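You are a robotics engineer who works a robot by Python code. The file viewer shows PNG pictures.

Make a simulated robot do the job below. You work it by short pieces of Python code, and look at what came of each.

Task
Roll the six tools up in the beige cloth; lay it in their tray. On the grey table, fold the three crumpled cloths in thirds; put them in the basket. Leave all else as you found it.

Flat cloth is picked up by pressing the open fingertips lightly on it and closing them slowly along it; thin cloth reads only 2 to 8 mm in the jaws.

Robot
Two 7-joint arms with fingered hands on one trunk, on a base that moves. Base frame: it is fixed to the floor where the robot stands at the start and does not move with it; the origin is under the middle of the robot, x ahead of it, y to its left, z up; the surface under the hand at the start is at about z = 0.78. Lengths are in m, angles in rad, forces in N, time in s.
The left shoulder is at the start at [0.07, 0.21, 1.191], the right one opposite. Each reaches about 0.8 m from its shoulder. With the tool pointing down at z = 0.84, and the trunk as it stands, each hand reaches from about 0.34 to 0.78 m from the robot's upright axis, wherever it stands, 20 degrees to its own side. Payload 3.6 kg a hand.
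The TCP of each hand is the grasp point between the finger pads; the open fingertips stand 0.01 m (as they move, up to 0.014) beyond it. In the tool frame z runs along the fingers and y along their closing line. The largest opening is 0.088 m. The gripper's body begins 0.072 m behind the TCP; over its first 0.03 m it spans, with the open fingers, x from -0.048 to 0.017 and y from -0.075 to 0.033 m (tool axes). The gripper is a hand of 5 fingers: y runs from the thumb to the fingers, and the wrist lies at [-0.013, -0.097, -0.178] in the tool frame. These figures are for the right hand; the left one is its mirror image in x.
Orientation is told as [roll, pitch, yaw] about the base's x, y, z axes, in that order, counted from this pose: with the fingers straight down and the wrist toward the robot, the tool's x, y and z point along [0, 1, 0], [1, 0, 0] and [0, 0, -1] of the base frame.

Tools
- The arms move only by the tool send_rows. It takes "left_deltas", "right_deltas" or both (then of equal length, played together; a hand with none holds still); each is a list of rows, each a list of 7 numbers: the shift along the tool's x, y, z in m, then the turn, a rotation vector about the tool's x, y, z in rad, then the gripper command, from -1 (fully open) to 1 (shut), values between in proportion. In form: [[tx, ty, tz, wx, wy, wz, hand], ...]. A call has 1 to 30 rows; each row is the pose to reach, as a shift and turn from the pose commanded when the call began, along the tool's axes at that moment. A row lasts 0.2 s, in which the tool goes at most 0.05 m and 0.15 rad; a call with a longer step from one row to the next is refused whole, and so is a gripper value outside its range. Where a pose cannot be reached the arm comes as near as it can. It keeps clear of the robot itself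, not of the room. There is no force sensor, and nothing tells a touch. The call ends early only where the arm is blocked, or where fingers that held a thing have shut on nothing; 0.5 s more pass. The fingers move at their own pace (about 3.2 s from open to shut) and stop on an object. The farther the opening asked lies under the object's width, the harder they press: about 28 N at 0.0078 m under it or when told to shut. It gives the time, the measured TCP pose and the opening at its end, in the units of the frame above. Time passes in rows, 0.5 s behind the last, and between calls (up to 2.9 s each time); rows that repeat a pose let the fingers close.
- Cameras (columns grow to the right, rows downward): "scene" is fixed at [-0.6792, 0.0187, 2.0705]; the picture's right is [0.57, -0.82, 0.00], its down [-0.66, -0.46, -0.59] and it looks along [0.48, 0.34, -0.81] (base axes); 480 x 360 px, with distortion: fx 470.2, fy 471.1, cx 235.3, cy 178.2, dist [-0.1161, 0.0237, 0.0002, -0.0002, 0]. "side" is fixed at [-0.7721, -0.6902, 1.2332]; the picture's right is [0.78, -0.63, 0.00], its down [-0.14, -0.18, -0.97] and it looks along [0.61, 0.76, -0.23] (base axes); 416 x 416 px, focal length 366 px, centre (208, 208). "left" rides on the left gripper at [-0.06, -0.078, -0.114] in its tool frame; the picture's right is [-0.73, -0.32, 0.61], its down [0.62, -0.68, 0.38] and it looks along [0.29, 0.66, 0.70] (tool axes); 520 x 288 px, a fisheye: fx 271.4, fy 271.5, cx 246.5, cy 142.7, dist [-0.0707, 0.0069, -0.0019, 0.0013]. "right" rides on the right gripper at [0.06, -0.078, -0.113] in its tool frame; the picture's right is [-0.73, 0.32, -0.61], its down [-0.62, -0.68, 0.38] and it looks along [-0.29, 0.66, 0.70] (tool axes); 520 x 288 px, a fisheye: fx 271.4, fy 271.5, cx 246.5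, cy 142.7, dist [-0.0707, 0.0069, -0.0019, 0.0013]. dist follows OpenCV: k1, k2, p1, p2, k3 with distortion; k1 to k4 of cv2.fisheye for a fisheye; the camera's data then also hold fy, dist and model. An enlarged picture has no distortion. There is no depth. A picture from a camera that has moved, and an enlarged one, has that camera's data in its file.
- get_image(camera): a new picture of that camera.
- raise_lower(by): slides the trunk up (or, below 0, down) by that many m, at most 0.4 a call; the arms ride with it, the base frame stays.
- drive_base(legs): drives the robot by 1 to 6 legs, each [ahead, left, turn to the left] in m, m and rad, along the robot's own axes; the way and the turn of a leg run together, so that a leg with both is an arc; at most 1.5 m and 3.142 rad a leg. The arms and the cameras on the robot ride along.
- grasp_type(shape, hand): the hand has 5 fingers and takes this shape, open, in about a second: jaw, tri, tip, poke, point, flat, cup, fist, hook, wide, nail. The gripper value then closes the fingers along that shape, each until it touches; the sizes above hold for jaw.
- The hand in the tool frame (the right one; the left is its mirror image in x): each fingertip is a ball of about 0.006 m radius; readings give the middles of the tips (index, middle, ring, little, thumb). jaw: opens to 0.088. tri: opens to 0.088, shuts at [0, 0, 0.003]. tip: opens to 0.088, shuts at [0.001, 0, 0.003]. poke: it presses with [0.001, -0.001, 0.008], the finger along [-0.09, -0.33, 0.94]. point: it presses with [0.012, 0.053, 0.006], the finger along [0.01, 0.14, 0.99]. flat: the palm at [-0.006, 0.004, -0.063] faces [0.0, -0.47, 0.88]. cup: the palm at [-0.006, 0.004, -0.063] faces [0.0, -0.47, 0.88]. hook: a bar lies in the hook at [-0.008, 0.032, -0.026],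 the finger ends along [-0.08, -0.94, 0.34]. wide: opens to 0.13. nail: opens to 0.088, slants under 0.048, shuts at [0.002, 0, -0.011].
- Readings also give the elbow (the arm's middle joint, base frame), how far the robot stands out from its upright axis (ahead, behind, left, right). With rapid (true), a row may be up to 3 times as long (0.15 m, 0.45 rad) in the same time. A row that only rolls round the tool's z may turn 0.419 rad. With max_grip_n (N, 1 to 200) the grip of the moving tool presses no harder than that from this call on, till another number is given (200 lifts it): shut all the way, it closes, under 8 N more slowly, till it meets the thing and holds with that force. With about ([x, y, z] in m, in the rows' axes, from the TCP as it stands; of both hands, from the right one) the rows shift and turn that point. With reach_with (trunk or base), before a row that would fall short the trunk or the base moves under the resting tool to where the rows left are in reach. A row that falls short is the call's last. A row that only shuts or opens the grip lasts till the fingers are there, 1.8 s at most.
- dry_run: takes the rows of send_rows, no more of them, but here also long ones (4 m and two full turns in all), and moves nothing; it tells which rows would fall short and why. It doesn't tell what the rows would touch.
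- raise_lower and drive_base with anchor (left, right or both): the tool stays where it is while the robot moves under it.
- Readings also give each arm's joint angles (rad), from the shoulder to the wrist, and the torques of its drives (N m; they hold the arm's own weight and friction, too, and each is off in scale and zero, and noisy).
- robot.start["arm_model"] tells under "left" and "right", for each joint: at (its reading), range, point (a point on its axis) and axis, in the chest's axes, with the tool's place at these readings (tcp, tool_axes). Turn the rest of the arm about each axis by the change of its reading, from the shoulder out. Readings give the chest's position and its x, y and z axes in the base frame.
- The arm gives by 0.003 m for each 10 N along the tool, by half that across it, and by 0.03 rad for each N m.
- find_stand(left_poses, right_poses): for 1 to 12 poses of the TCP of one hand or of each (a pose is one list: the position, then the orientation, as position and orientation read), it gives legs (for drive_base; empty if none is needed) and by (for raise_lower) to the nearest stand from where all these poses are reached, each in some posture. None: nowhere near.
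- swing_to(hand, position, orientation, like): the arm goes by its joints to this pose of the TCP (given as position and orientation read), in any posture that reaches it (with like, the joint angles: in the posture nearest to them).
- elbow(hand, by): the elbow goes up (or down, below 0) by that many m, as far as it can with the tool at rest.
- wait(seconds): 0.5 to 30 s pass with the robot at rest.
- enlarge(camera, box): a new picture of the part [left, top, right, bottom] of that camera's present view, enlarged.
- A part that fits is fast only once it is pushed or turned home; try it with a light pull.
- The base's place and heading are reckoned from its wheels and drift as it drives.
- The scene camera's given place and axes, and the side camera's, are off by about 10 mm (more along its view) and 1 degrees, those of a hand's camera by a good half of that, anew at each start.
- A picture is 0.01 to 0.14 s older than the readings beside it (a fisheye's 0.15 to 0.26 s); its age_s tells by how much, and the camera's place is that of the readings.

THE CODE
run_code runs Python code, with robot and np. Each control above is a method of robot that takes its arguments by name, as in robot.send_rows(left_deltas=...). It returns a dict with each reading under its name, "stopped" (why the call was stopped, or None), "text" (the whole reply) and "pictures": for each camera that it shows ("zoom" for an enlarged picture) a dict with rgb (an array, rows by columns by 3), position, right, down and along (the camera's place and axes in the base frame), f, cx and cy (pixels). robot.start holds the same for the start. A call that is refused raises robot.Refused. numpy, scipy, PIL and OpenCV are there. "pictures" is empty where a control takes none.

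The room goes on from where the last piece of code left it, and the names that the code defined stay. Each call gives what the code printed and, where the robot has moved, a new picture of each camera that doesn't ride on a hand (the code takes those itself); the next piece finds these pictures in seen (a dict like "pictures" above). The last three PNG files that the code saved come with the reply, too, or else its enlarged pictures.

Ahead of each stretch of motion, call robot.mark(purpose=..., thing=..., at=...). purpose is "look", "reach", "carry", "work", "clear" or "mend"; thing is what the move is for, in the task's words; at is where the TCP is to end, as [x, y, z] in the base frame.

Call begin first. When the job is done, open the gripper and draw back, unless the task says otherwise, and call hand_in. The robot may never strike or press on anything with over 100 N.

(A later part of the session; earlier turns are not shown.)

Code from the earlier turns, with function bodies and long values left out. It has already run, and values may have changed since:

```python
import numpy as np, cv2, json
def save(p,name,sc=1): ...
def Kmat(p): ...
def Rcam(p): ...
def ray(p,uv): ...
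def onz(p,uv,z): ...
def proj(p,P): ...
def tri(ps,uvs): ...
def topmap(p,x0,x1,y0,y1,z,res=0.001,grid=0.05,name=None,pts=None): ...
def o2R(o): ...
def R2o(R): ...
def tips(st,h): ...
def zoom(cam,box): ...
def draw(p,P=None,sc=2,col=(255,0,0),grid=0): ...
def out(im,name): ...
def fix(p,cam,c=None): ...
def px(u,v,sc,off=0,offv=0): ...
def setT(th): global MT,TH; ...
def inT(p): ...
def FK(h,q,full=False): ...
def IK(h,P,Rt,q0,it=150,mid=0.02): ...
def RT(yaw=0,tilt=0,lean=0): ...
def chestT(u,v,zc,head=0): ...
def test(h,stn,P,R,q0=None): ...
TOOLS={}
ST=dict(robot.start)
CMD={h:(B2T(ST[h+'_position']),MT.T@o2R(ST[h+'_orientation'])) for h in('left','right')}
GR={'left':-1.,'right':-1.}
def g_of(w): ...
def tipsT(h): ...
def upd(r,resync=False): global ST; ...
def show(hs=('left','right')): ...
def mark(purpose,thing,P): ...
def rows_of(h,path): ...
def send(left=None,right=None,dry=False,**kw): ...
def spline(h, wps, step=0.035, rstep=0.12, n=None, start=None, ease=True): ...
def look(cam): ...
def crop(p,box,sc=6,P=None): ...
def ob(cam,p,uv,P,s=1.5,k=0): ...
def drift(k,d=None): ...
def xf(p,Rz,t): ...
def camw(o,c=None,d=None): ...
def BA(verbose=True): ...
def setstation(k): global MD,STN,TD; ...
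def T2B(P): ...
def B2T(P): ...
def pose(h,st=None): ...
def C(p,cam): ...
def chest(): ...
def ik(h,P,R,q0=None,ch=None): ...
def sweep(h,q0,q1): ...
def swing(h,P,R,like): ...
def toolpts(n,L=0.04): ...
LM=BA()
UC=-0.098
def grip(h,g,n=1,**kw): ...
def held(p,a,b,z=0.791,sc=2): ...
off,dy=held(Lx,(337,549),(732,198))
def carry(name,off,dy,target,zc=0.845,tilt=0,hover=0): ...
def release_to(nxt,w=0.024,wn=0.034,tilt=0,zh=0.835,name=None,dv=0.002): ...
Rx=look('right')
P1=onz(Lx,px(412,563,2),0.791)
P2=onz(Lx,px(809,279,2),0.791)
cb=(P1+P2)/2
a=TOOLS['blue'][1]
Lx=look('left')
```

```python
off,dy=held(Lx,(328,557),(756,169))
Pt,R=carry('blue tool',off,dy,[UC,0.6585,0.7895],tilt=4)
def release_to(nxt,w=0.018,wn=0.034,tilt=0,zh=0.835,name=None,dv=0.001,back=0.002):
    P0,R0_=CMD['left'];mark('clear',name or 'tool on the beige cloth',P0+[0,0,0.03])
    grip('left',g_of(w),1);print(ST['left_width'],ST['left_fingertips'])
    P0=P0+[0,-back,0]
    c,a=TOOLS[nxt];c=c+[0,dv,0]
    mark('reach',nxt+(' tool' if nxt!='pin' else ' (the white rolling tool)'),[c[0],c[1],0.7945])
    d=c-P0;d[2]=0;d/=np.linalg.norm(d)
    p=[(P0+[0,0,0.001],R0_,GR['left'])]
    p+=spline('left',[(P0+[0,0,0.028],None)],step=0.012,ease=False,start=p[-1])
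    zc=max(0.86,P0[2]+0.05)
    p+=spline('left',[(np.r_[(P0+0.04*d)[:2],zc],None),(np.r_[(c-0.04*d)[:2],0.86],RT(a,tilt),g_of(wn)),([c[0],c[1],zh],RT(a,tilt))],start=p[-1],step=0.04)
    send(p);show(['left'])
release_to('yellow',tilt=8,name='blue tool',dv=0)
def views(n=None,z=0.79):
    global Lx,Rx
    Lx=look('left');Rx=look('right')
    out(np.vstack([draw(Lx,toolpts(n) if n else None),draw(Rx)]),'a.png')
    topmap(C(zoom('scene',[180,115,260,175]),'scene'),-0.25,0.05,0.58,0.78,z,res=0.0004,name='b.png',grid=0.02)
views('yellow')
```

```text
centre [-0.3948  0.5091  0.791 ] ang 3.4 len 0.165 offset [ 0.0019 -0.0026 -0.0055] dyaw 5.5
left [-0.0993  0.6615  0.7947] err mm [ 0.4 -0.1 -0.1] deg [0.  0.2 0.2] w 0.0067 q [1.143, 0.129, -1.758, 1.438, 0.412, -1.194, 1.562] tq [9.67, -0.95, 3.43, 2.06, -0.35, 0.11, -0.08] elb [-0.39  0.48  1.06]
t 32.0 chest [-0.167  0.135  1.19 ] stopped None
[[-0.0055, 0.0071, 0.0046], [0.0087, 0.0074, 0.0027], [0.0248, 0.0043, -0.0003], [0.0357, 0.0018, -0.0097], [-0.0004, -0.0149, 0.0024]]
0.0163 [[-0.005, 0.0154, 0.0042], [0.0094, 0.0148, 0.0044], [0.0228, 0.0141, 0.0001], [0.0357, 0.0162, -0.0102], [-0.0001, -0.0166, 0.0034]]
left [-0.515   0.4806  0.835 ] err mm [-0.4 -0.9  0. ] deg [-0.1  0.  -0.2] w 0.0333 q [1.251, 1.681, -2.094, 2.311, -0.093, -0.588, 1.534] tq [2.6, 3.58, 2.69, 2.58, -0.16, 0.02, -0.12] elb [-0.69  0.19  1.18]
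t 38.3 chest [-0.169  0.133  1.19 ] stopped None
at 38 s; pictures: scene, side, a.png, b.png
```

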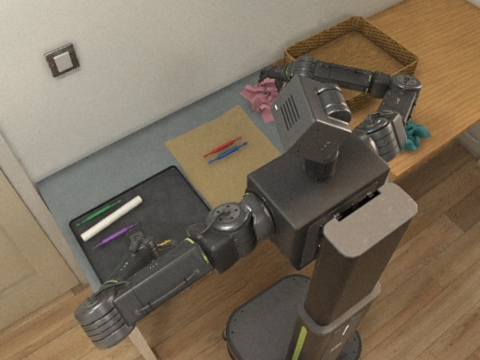

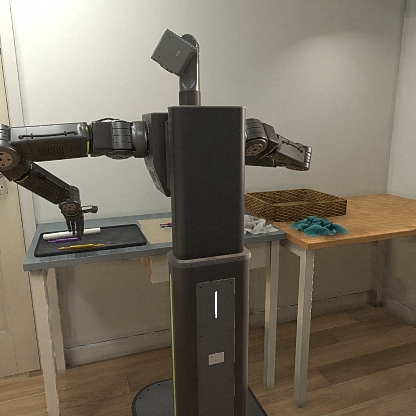

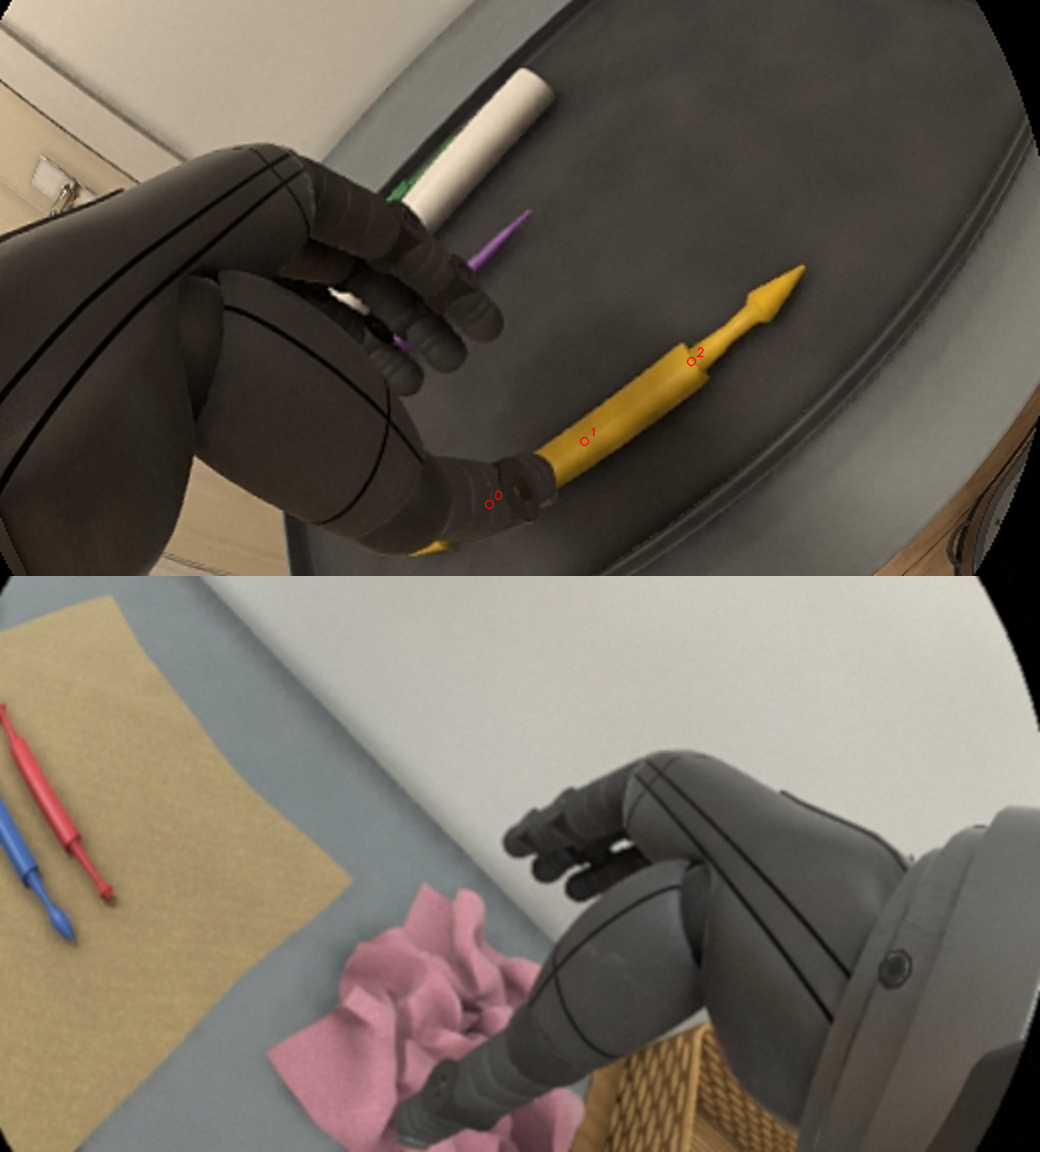

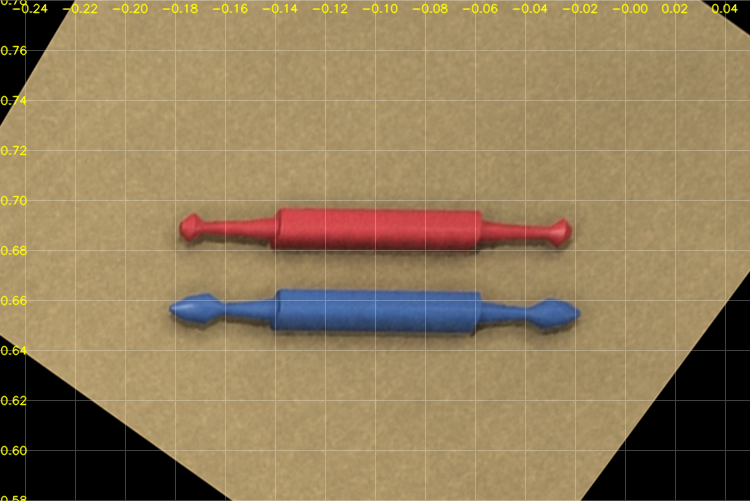

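```python
c,a=TOOLS['yellow']
print(onz(Lx,px(804,266,2),0.791),LM['y2']@MT)
send(spline('left',[([c[0],c[1]+0.0005,0.7955],RT(a,8))],step=0.02))
grip('left',1.0,1,max_grip_n=5);show(['left']);print(ST['left_fingertips'])
Lx=look('left');out(draw(Lx,tipsT('left')),'a.png')
```

```text
[-0.43137873  0.47498486  0.791     ] [-0.43343436  0.47365302  0.79273253]
left [-0.514   0.4818  0.7966] err mm [ 0.6 -0.2  1.1] deg [-0.1  0.  -0.2] w 0.0063 q [1.203, 1.564, -2.166, 2.208, -0.309, -0.609, 1.765] tq [2.59, 4.68, 2.17, 2.47, -0.19, 0.03, -0.02] elb [-0.69  0.22  1.17]
t 41.8 chest [-0.169  0.133  1.19 ] stopped None
[[-0.005, 0.0076, 0.0033], [0.009, 0.0057, 0.0039], [0.0238, 0.0036, -0.0006], [0.0368, 0.0013, -0.0096], [-0.0004, -0.0141, 0.0013]]
at 42 s; pictures: scene, side, a.png
```

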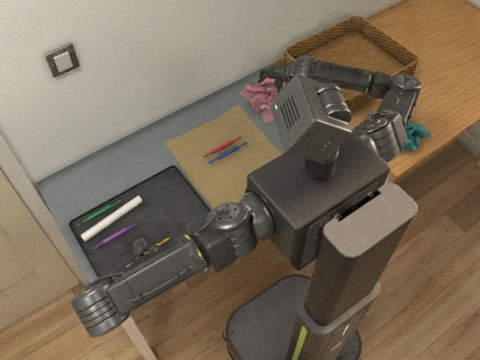

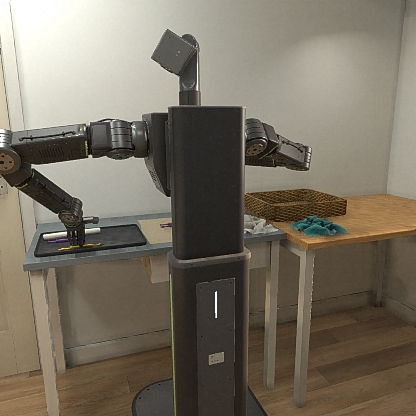

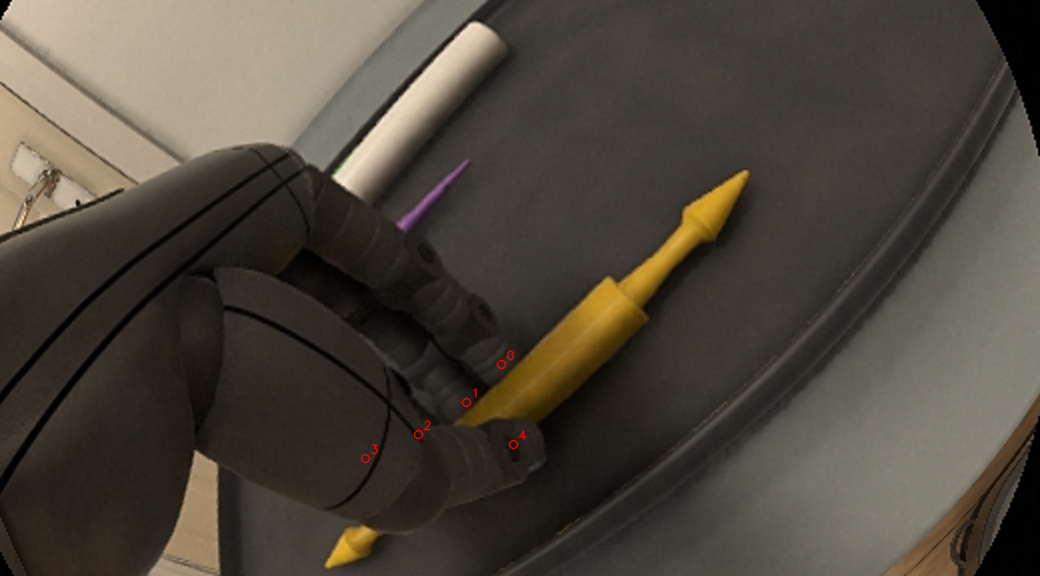

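```python
off,dy=held(Lx,(326,568),(748,171),z=0.792)
Pt,R=carry('yellow tool',off,dy,[UC,0.6738,0.8015],tilt=4)
Lx=look('left');Rx=look('right')
out(np.vstack([draw(Lx,tipsT('left')),draw(Rx)]),'a.png')
```

```text
centre [-0.5133  0.4775  0.792 ] ang 3.1 len 0.164 offset [ 0.0007 -0.0042 -0.0046] dyaw 7.3
left [-0.0982  0.6784  0.806 ] err mm [ 0.2 -0.   0.2] deg [ 0.1  0.1 -0. ] w 0.0048 q [1.211, 0.119, -1.801, 1.398, 0.482, -1.121, 1.539] tq [10.84, 0.05, 3.32, 1.91, -0.36, 0.08, -0.06] elb [-0.39  0.49  1.08]
t 47.6 chest [-0.167  0.135  1.191] stopped None
[[-0.0049, 0.0065, 0.004], [0.009, 0.0057, 0.0039], [0.0238, 0.0036, -0.0006], [0.0368, 0.0013, -0.0096], [0.0009, -0.0151, 0.0015]]
at 48 s; pictures: scene, side, a.png
```

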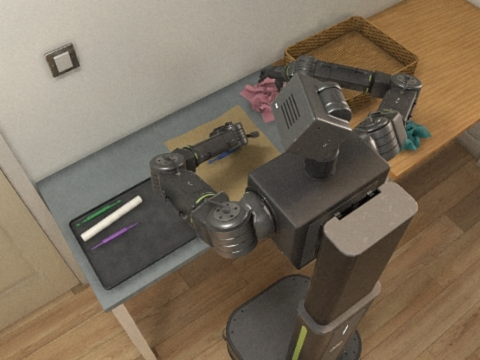

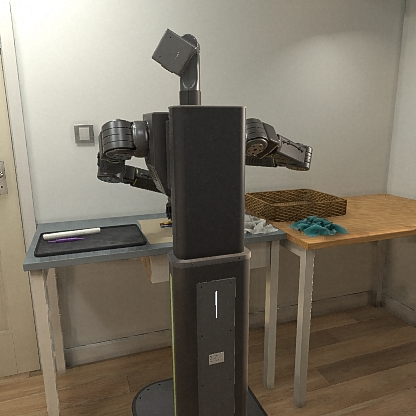

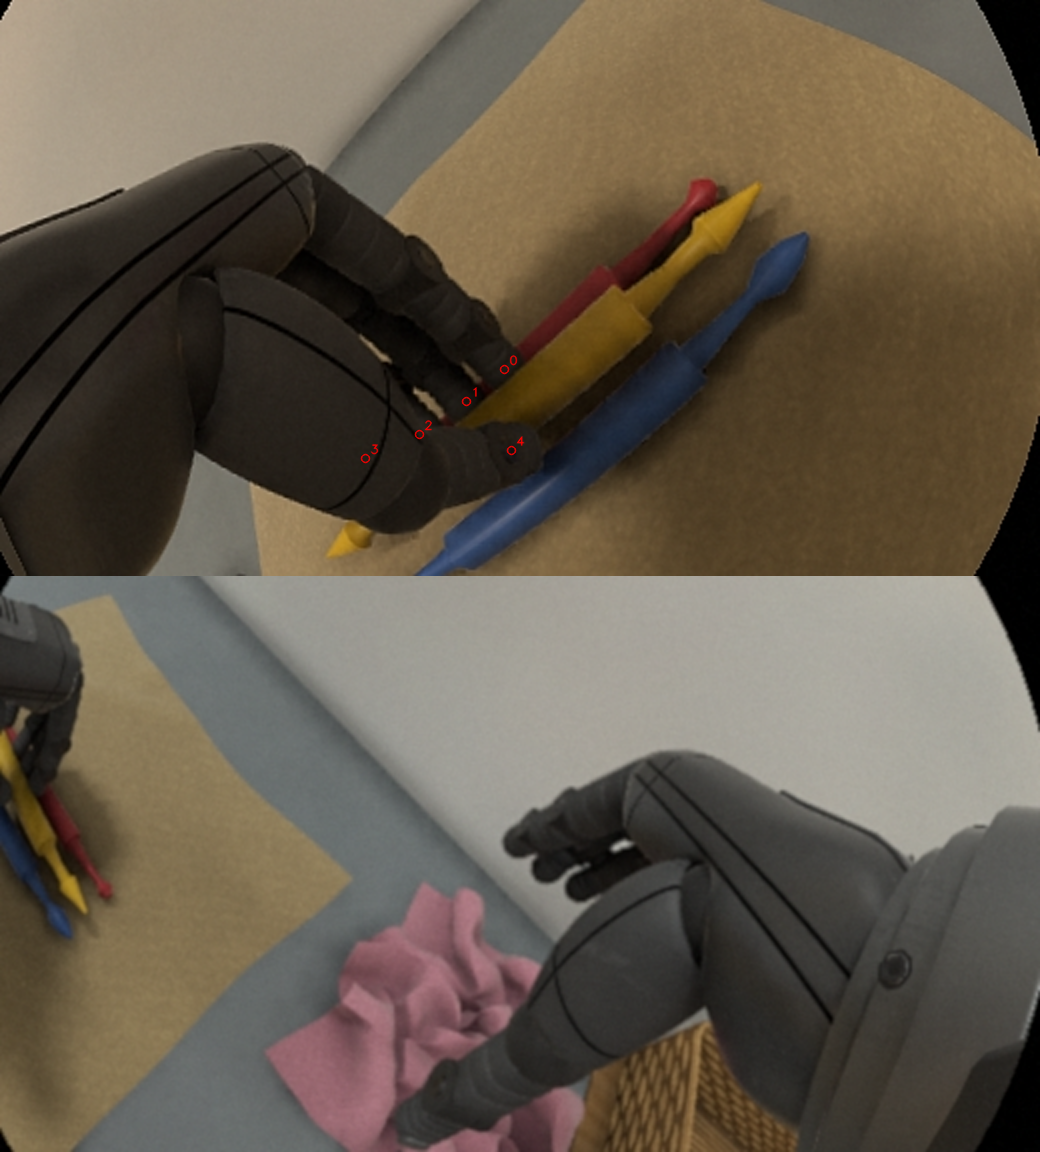

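```python
for n,a,b in [('y',(760,184),(87,914)),('b',(807,233),(71,937)),('r',(703,192),(105,890))]: print(n,tri([Lx,Rx],[px(*a,2),px(*b,2,0,576)]))
held(Lx,(327,556),(760,184),z=0.802)
release_to('pin',w=0.022,wn=0.042,tilt=0,name='yellow tool',dv=0,back=0,zh=0.845)
views('pin')
```

```text
y (array([-0.01596688,  0.67004983,  0.79861211]), [0.0002, 0.0002])
b (array([-0.01565271,  0.65778151,  0.78806257]), [0.0002, 0.0002])
r (array([-0.02344008,  0.69053674,  0.78787968]), [0.0, 0.0])
centre [-0.0979  0.6728  0.802 ] ang -3.6 len 0.162 offset [ 0.0003 -0.0055 -0.004 ] dyaw 3.7
0.0207 [[-0.0049, 0.0167, 0.0031], [0.0096, 0.0171, 0.004], [0.0229, 0.0171, 0.0001], [0.0356, 0.0185, -0.0099], [-0.0005, -0.0178, 0.0027]]
left [-0.5482  0.6472  0.846 ] err mm [-0. -1.  1.] deg [-0.1 -0.2  0.1] w 0.0407 q [1.379, 1.269, -1.871, 1.787, 0.757, -0.684, 1.096] tq [6.87, 2.96, 3.93, 1.31, -0.22, 0.2, -0.06] elb [-0.66  0.31  1.16]
t 54.2 chest [-0.169  0.134  1.189] stopped None
at 54 s; pictures: scene, side, a.png, b.png
```

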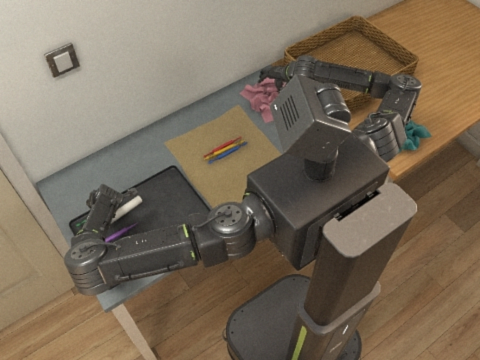

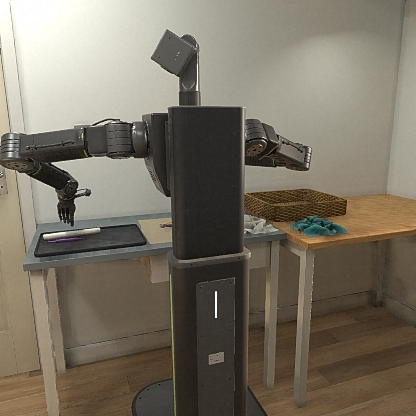

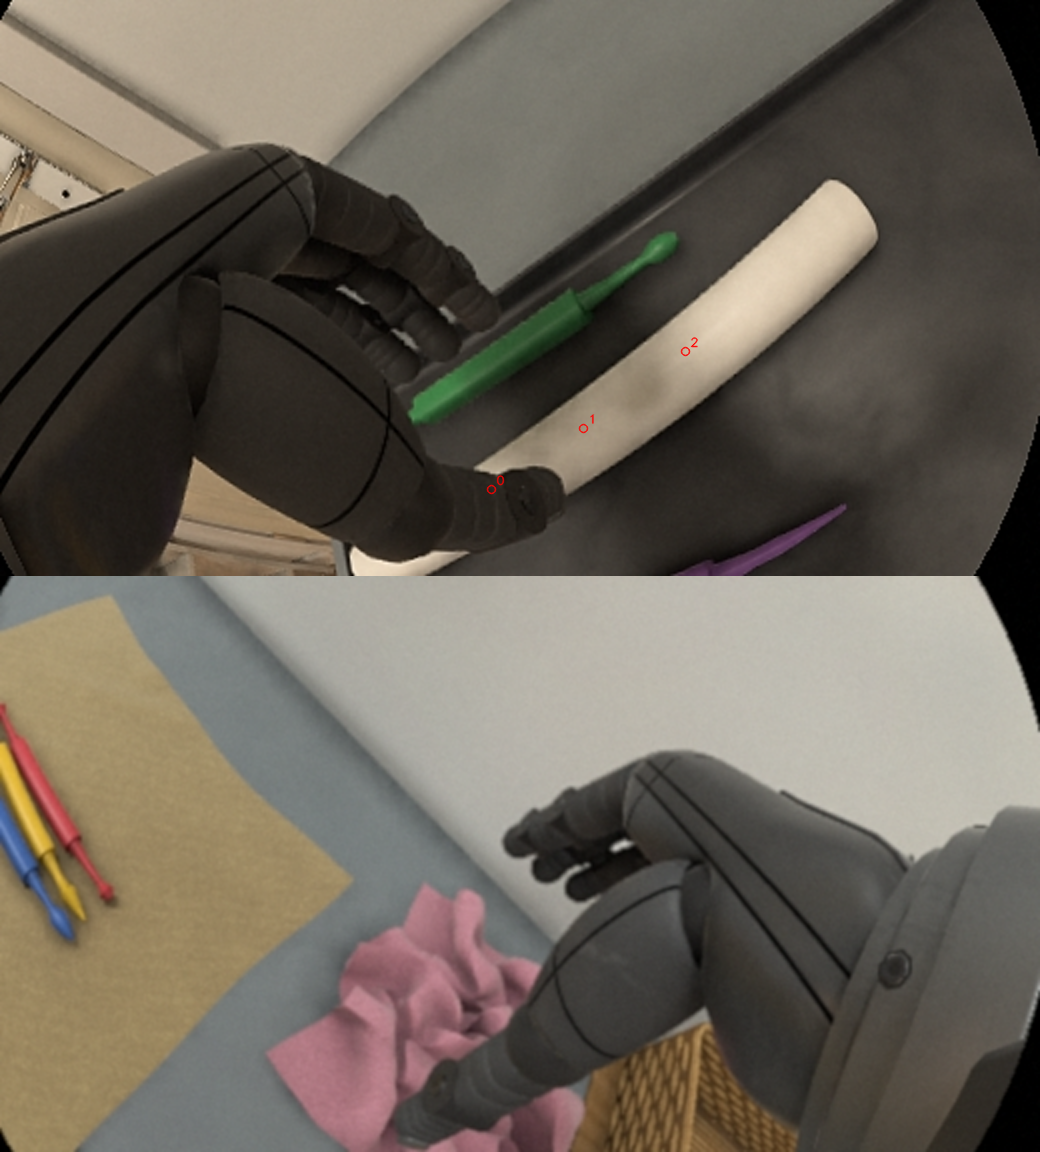

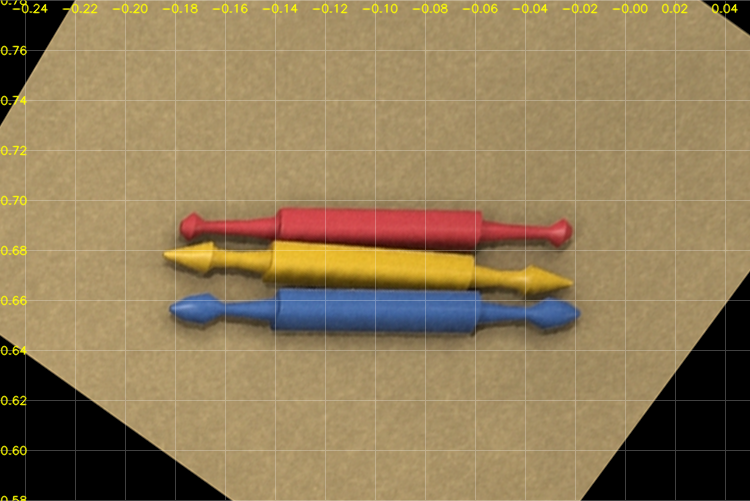

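```python
c,a=TOOLS['pin']
print(onz(Lx,px(853,207,2),0.797),onz(Lx,px(660,248,2),0.7905),onz(Lx,px(846,506,2),0.7905))
send(spline('left',[([c[0]+0.002,c[1]+0.0005,0.8005],RT(a))],step=0.02))
grip('left',1.0,2,max_grip_n=8);show(['left']);print(ST['left_fingertips'])
Lx=look('left');out(draw(Lx,tipsT('left')),'a.png')
out(draw(C(zoom('side',[30,195,110,265]),'side'),tipsT('left'),2),'b.png')
```

```text
[-0.43818451  0.65939191  0.797     ] [-0.50006805  0.69378685  0.7905    ] [-0.48582312  0.58659108  0.7905    ]
left [-0.5459  0.6477  0.8016] err mm [ 0.2 -1.   1.1] deg [-0.1 -0.2 -0. ] w 0.0178 q [1.279, 1.194, -1.894, 1.691, 0.63, -0.6, 1.222] tq [7.11, 3.65, 3.03, 1.1, -0.1, 0.17, -0.07] elb [-0.65  0.33  1.14]
t 57.3 chest [-0.168  0.134  1.191] stopped None
[[-0.005, 0.0142, 0.004], [0.0104, 0.0145, 0.003], [0.0227, 0.0124, 0.001], [0.0361, 0.0099, -0.0105], [0.0003, -0.0191, 0.0026]]
at 57 s; pictures: scene, side, a.png, b.png
```

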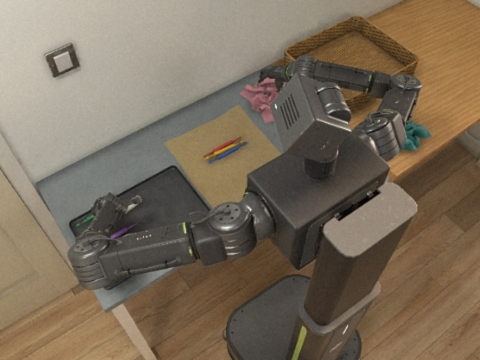

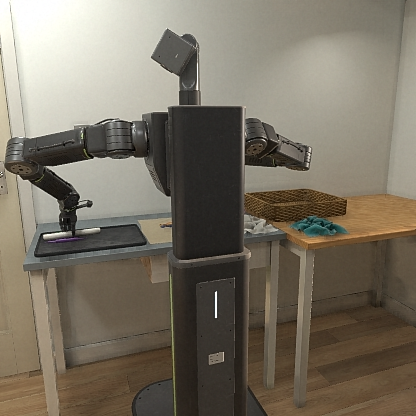

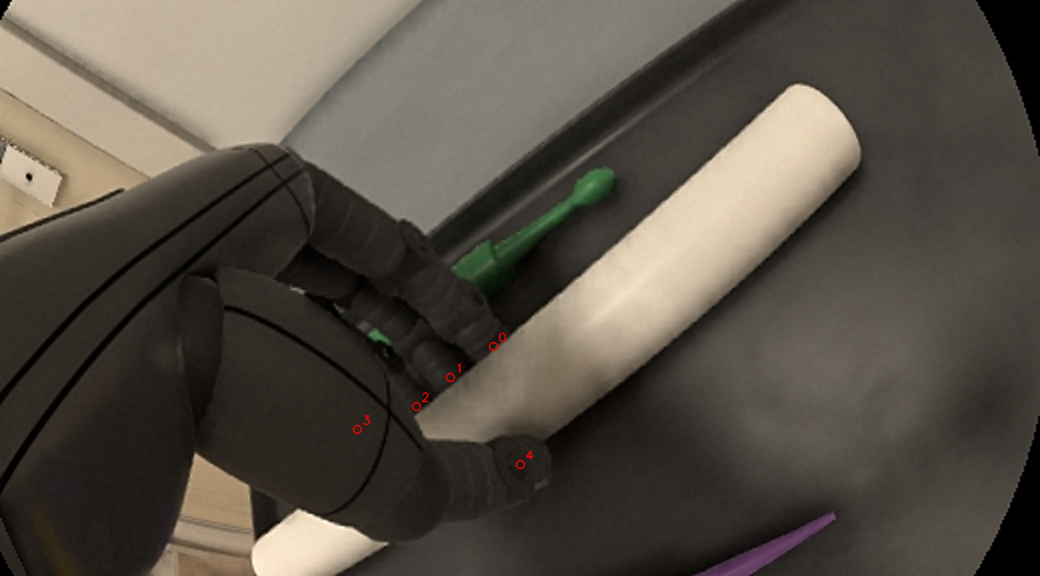

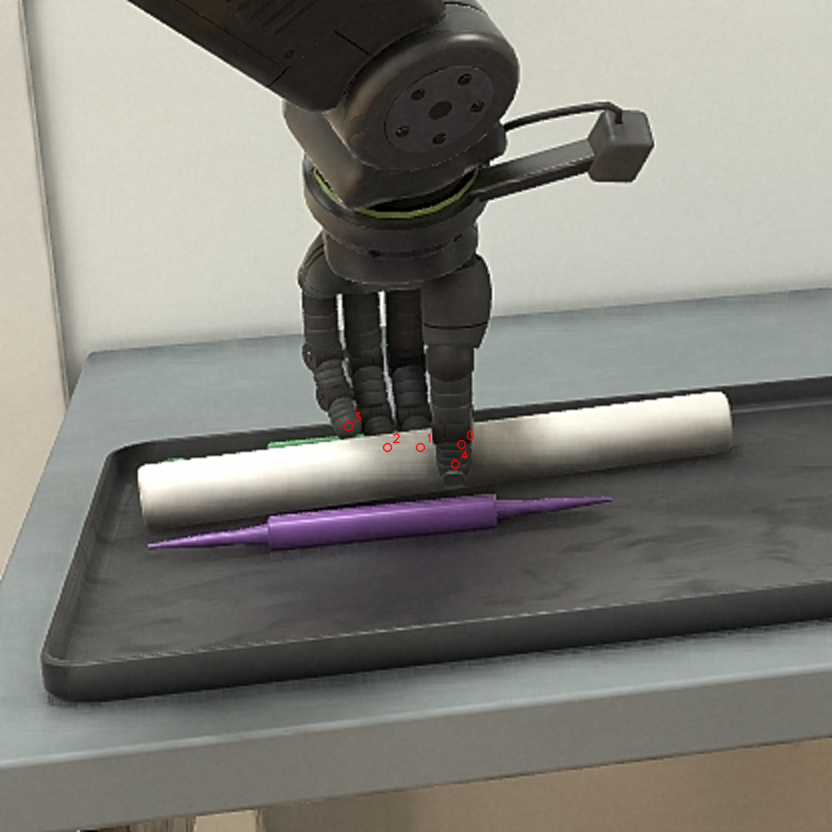

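```python
P1=onz(Lx,px(322,541,2),0.7958);P2=onz(Lx,px(828,122,2),0.7958);d=(P2-P1)/np.linalg.norm(P2-P1)
cp=P2-0.108*d;P,R=pose('left');ang=np.degrees(np.arctan2(d[1],d[0]));yaw=np.degrees(np.arctan2(-R[1,0],-R[0,0]))
print(cp,ang,yaw,cp-P)
off=R.T@(cp-P);dy=ang-yaw
Pt,R=carry('white rolling tool',off,dy,[UC,0.6355,0.7955],tilt=14,zc=0.85)
Lx=look('left');Rx=look('right')
out(np.vstack([draw(Lx,tipsT('left')),draw(Rx)]),'a.png')
topmap(C(zoom('scene',[180,115,260,175]),'scene'),-0.25,0.05,0.58,0.78,0.794,res=0.0004,name='b.png',grid=0.02);
```

```text
[-0.54610532  0.64556253  0.7958    ] 7.92242300925039 6.505203087950753 [-0.00016729 -0.00218439 -0.0058    ]
left [-0.0969  0.6356  0.8026] err mm [ 0.6 -0.6  1. ] deg [-0.1 -0.1 -0. ] w 0.0185 q [1.197, 0.098, -1.93, 1.581, 0.25, -1.363, 1.878] tq [10.12, -0.08, 3.57, 2.09, -0.51, -0.12, -0.13] elb [-0.38  0.48  1.07]
t 62.8 chest [-0.167  0.135  1.19 ] stopped None
[[-0.0047, 0.0138, 0.0026], [0.0104, 0.0145, 0.003], [0.0227, 0.0131, 0.0005], [0.0361, 0.0099, -0.0105], [-0.0001, -0.0181, 0.0025]]
at 63 s; pictures: scene, side, a.png, b.png
```

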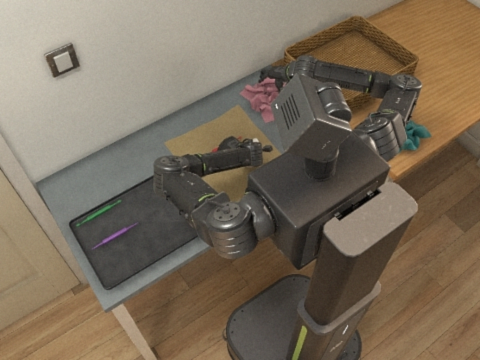

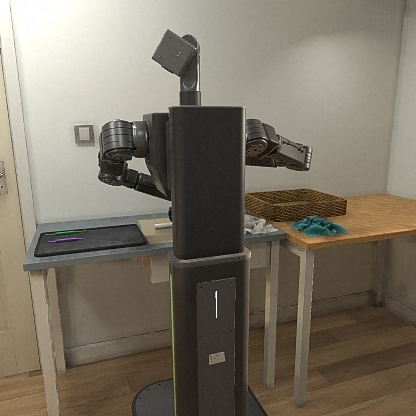

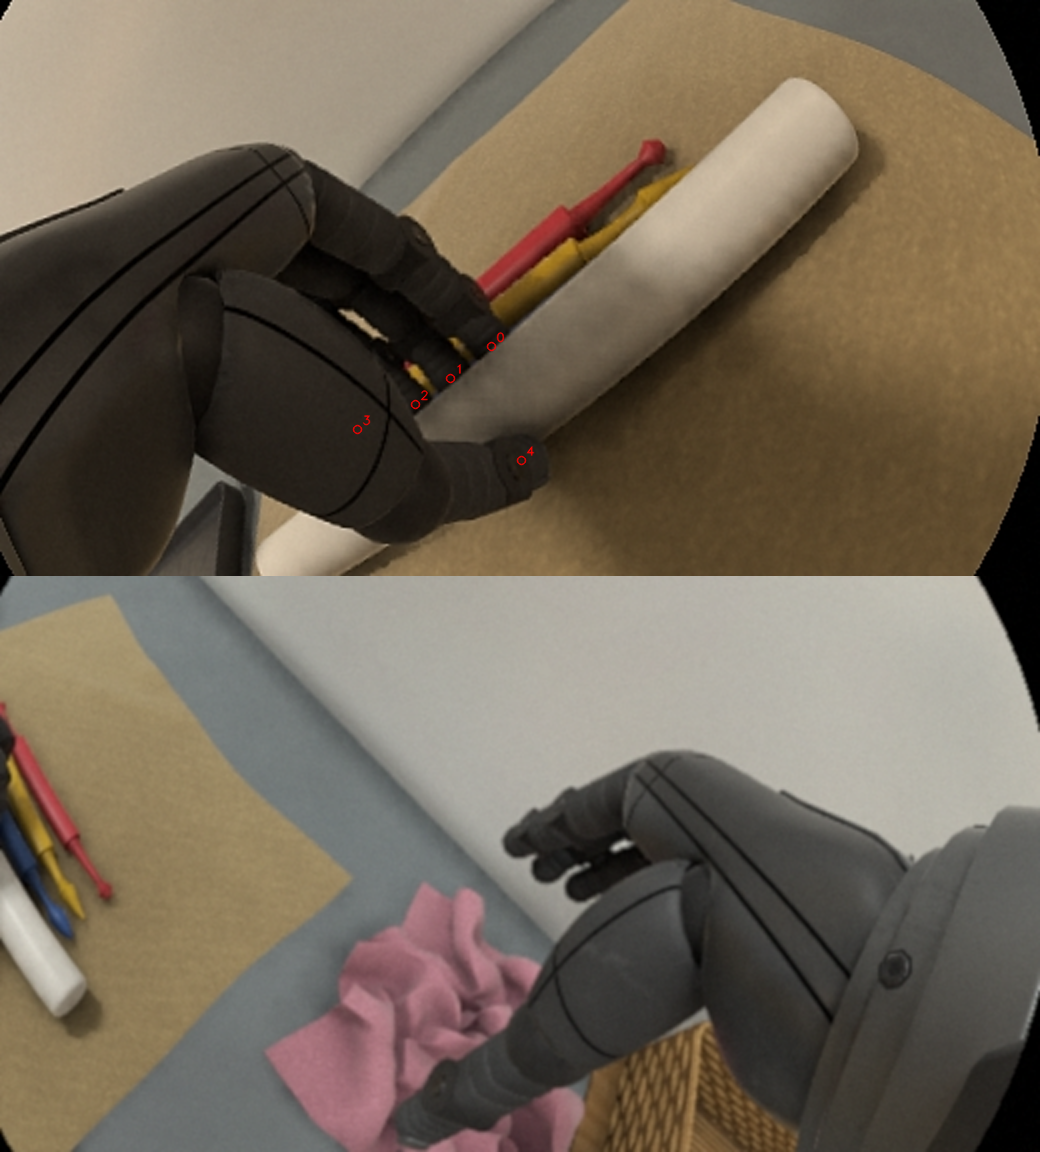

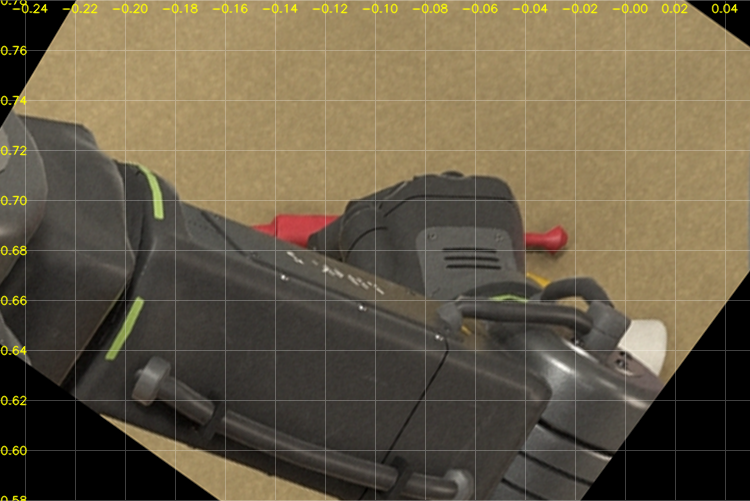

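```python
print(tri([Lx,Rx],[px(826,116,2),px(69,999,2,0,576)]));print(tipsT('left').round(4))
zs=C(zoom('side',[135,195,195,255]),'side');out(draw(zs,[[UC-0.109,0.6355,0.794],[UC-0.109,0.6355,0.7815]],2),'a.png')
```

```text
(array([0.00938629, 0.63355427, 0.80039497]), [0.0003, 0.0003])
[[-0.0919  0.6495  0.8034]
 [-0.107   0.6506  0.8032]
 [-0.1193  0.649   0.8052]
 [-0.1329  0.6436  0.8151]
 [-0.0972  0.6186  0.7958]]
at 63 s; pictures: a.png
```

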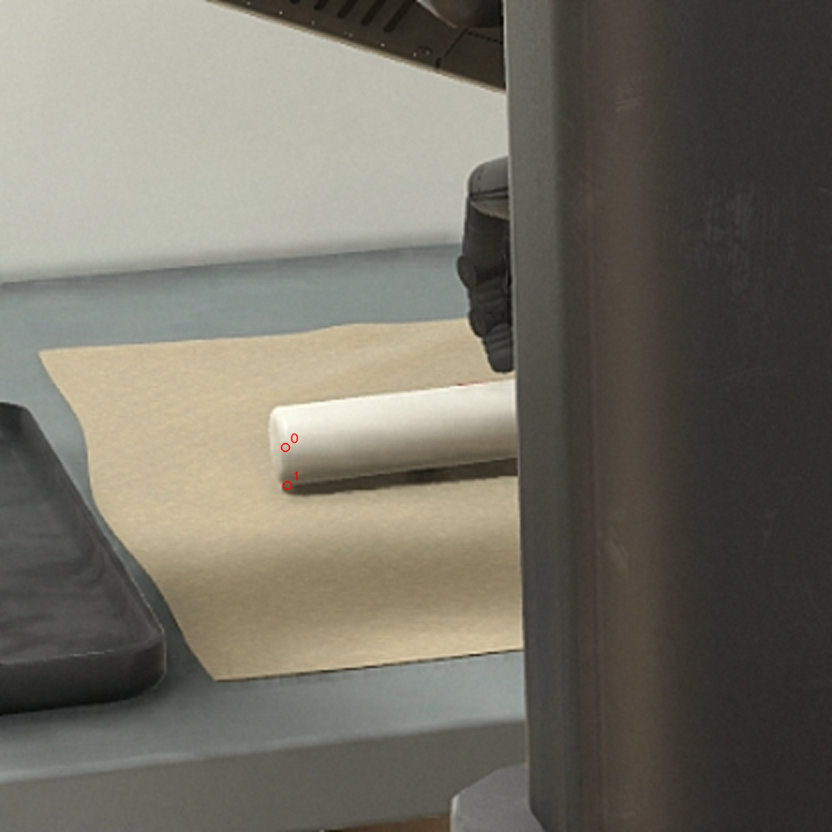

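```python
P,R=CMD['left'];send([(P+[0,0,-0.003],R,1.0)])
TOOLS['purple']=(TOOLS['purple'][0]+[0.001,-0.001,0],TOOLS['purple'][1])
release_to('purple',w=0.034,wn=0.034,tilt=4,name='white rolling tool',dv=0.001,back=0)
views('purple')
```

```text
0.0326 [[-0.0046, 0.0229, 0.0037], [0.0093, 0.0232, 0.0035], [0.0227, 0.0224, 0.0002], [0.0363, 0.0256, -0.0105], [0.0004, -0.0237, 0.0023]]
left [-0.568   0.5872  0.8357] err mm [ 0.7 -0.9  0.7] deg [ 0.1 -0.   0. ] w 0.0329 q [1.539, 1.463, -2.162, 1.934, 0.511, -0.482, 1.162] tq [4.89, 0.91, 3.27, 1.4, -0.18, 0.19, -0.06] elb [-0.68  0.26  1.17]
t 70.0 chest [-0.169  0.134  1.19 ] stopped None
at 70 s; pictures: scene, side, a.png, b.png
```

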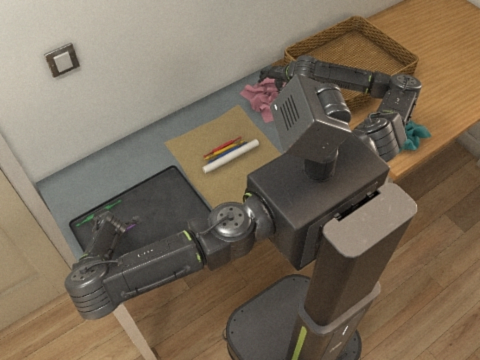

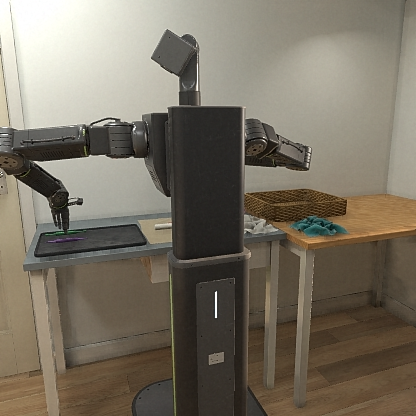

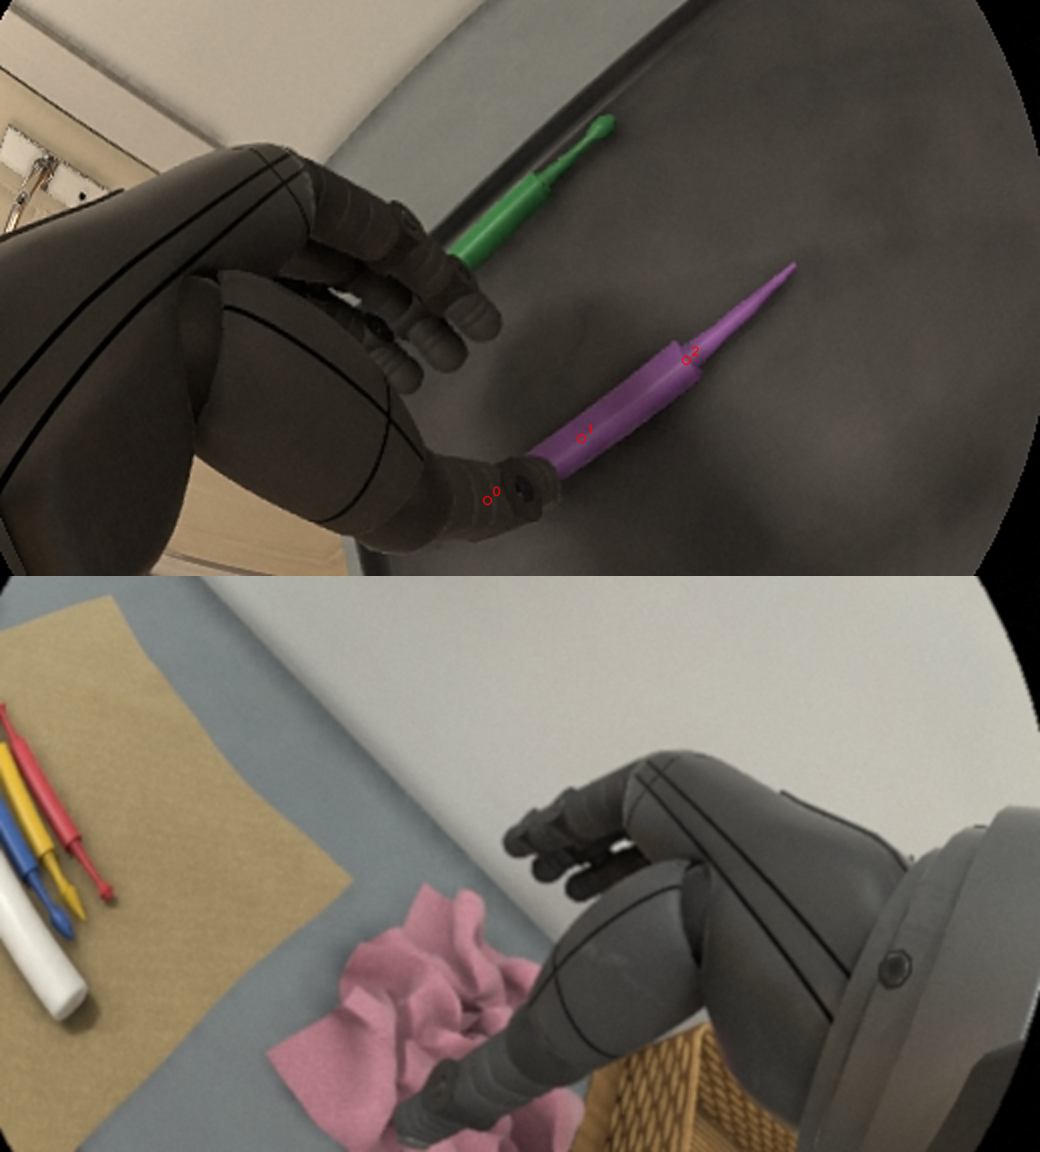

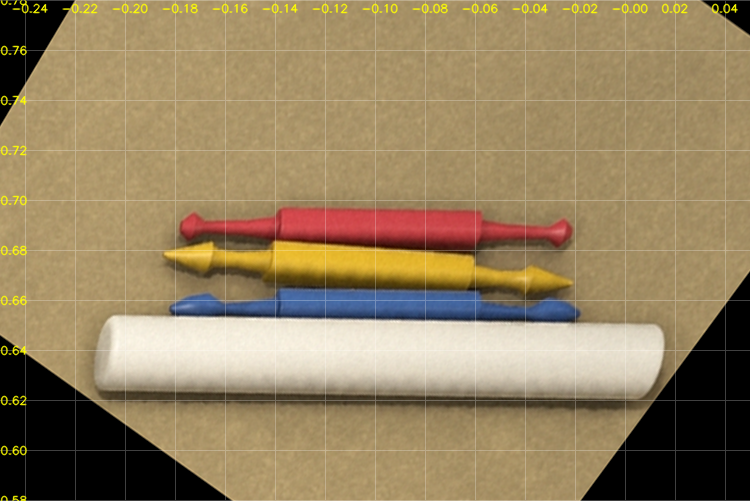

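```python
c,a=TOOLS['purple']
send(spline('left',[([c[0],c[1]+0.001,0.7945],RT(a,4))],step=0.02))
grip('left',1.0,1,max_grip_n=5);show(['left']);print(ST['left_fingertips'])
Lx=look('left');out(draw(Lx,tipsT('left')),'a.png')
```

```text
left [-0.5678  0.5876  0.7961] err mm [ 0.9 -0.6  1.6] deg [ 0.1 -0.  -0. ] w 0.0052 q [1.384, 1.381, -2.126, 1.841, 0.284, -0.426, 1.4] tq [4.32, 3.34, 2.82, 1.53, -0.12, 0.17, -0.05] elb [-0.68  0.28  1.16]
t 73.0 chest [-0.169  0.134  1.19 ] stopped None
[[-0.0049, 0.0097, 0.004], [0.0098, 0.008, 0.0033], [0.0239, 0.0063, 0.0007], [0.0361, 0.0039, -0.0103], [0.0002, -0.0122, 0.0029]]
at 73 s; pictures: scene, side, a.png
```

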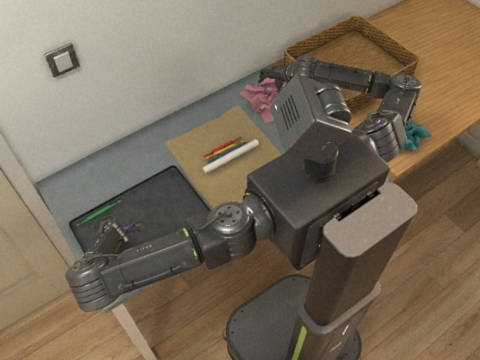

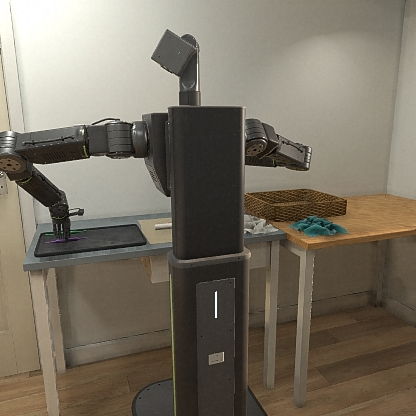

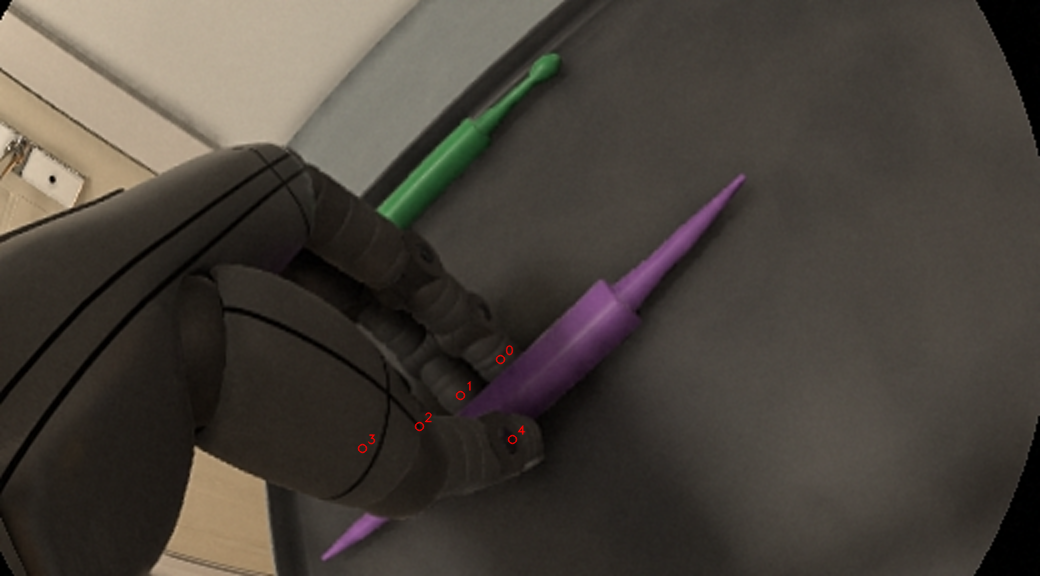

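```python
off,dy=held(Lx,(322,559),(744,175),z=0.7915)
Pt,R=carry('purple tool',off,dy+1.0,[UC,0.6822,0.8022],tilt=2,zc=0.85)
Lx=look('left');Rx=look('right')
out(np.vstack([draw(Lx,tipsT('left')),draw(Rx)]),'a.png')
```

```text
centre [-0.5691  0.585   0.7915] ang 4.9 len 0.165 offset [-0.0013 -0.0026 -0.0046] dyaw 5.5
left [-0.0958  0.6846  0.8071] err mm [ 0.7 -0.2  0.4] deg [ 0.1 -0.1 -0.2] w 0.0041 q [1.288, 0.079, -1.885, 1.346, 0.604, -1.065, 1.567] tq [11.34, 0.21, 3.5, 1.5, -0.27, 0.05, -0.07] elb [-0.38  0.49  1.1 ]
t 78.7 chest [-0.167  0.135  1.191] stopped None
[[-0.0049, 0.0097, 0.004], [0.0097, 0.0087, 0.0038], [0.0236, 0.005, -0.0003], [0.0361, 0.0039, -0.0103], [0.0002, -0.0122, 0.0029]]
at 79 s; pictures: scene, side, a.png
```

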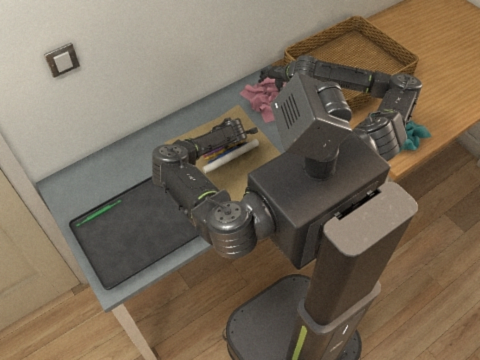

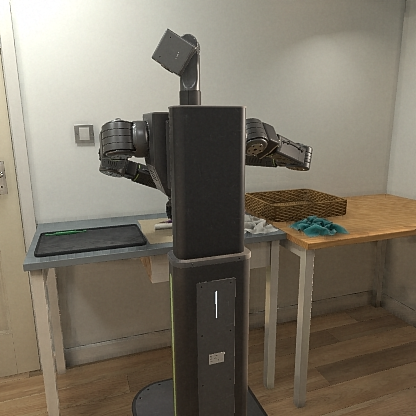

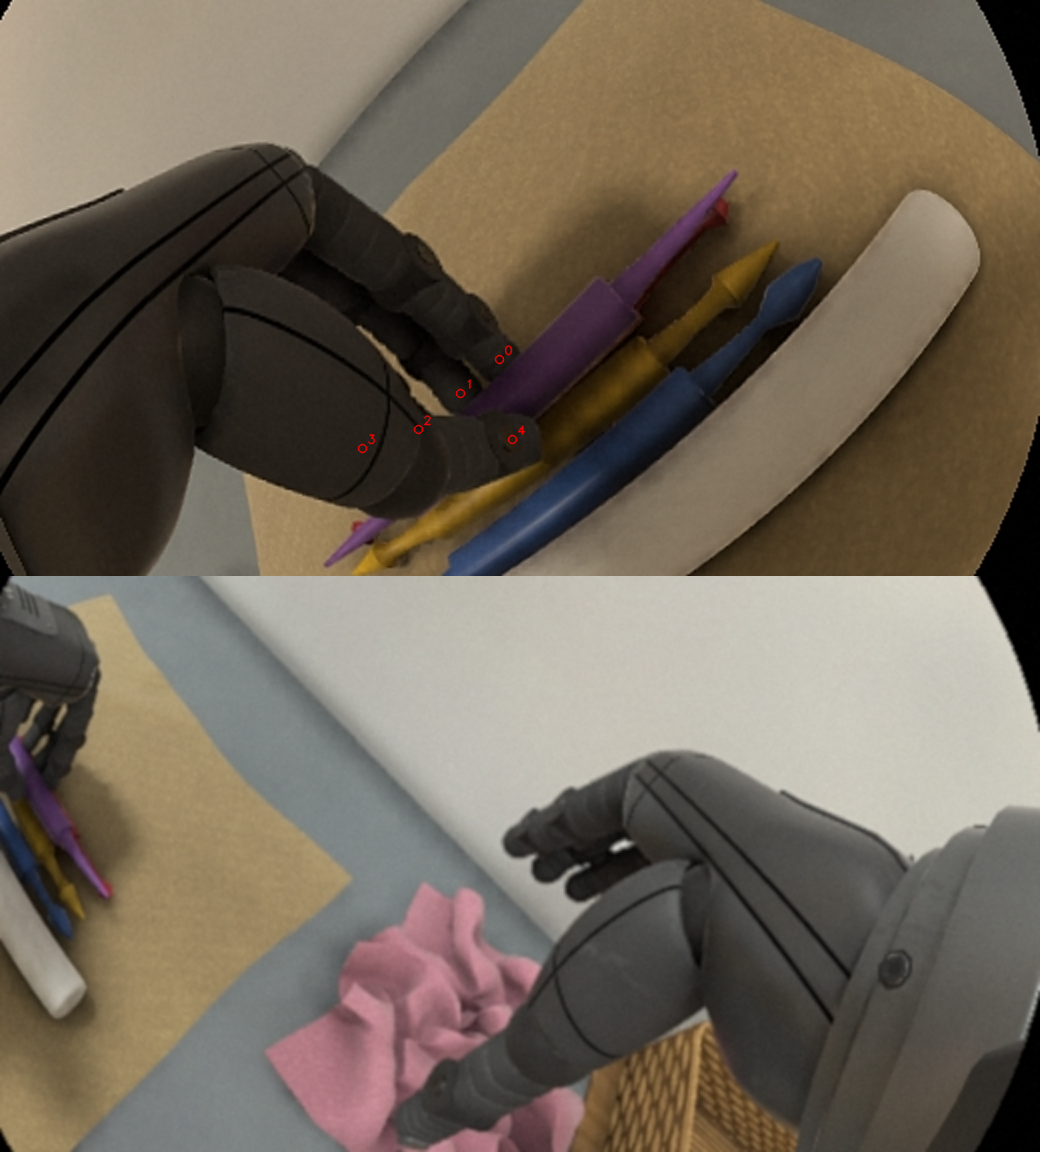

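```python
print(tri([Lx,Rx],[px(737,172,2),px(107,897,2,0,576)]))
P,R=CMD['left'];send([(P+[0,-0.0005,-0.001],R,1.0)])
release_to('green',w=0.022,wn=0.025,tilt=4,name='purple tool',dv=-0.001,back=0,zh=0.825)
views('green',z=0.795)
out(draw(C(zoom('side',[30,195,110,265]),'side'),tipsT('left'),2),'c.png')
```

```text
(array([-0.01495887,  0.68344918,  0.80138339]), [0.0003, 0.0003])
0.0218 [[-0.0043, 0.0165, 0.003], [0.0092, 0.0164, 0.0038], [0.0242, 0.0167, -0.0002], [0.0361, 0.0192, -0.0101], [-0.0003, -0.0182, 0.0026]]
left [-0.5746  0.691   0.8256] err mm [ 0.5 -0.6  0.6] deg [-0.3 -0.1 -0.1] w 0.0241 q [1.482, 1.147, -2.087, 1.518, 0.85, -0.38, 0.97] tq [8.4, 2.13, 3.39, 0.53, -0.12, 0.26, -0.05] elb [-0.65  0.35  1.16]
t 85.9 chest [-0.169  0.135  1.19 ] stopped None
at 86 s; pictures: scene, side, a.png, b.png, c.png
```

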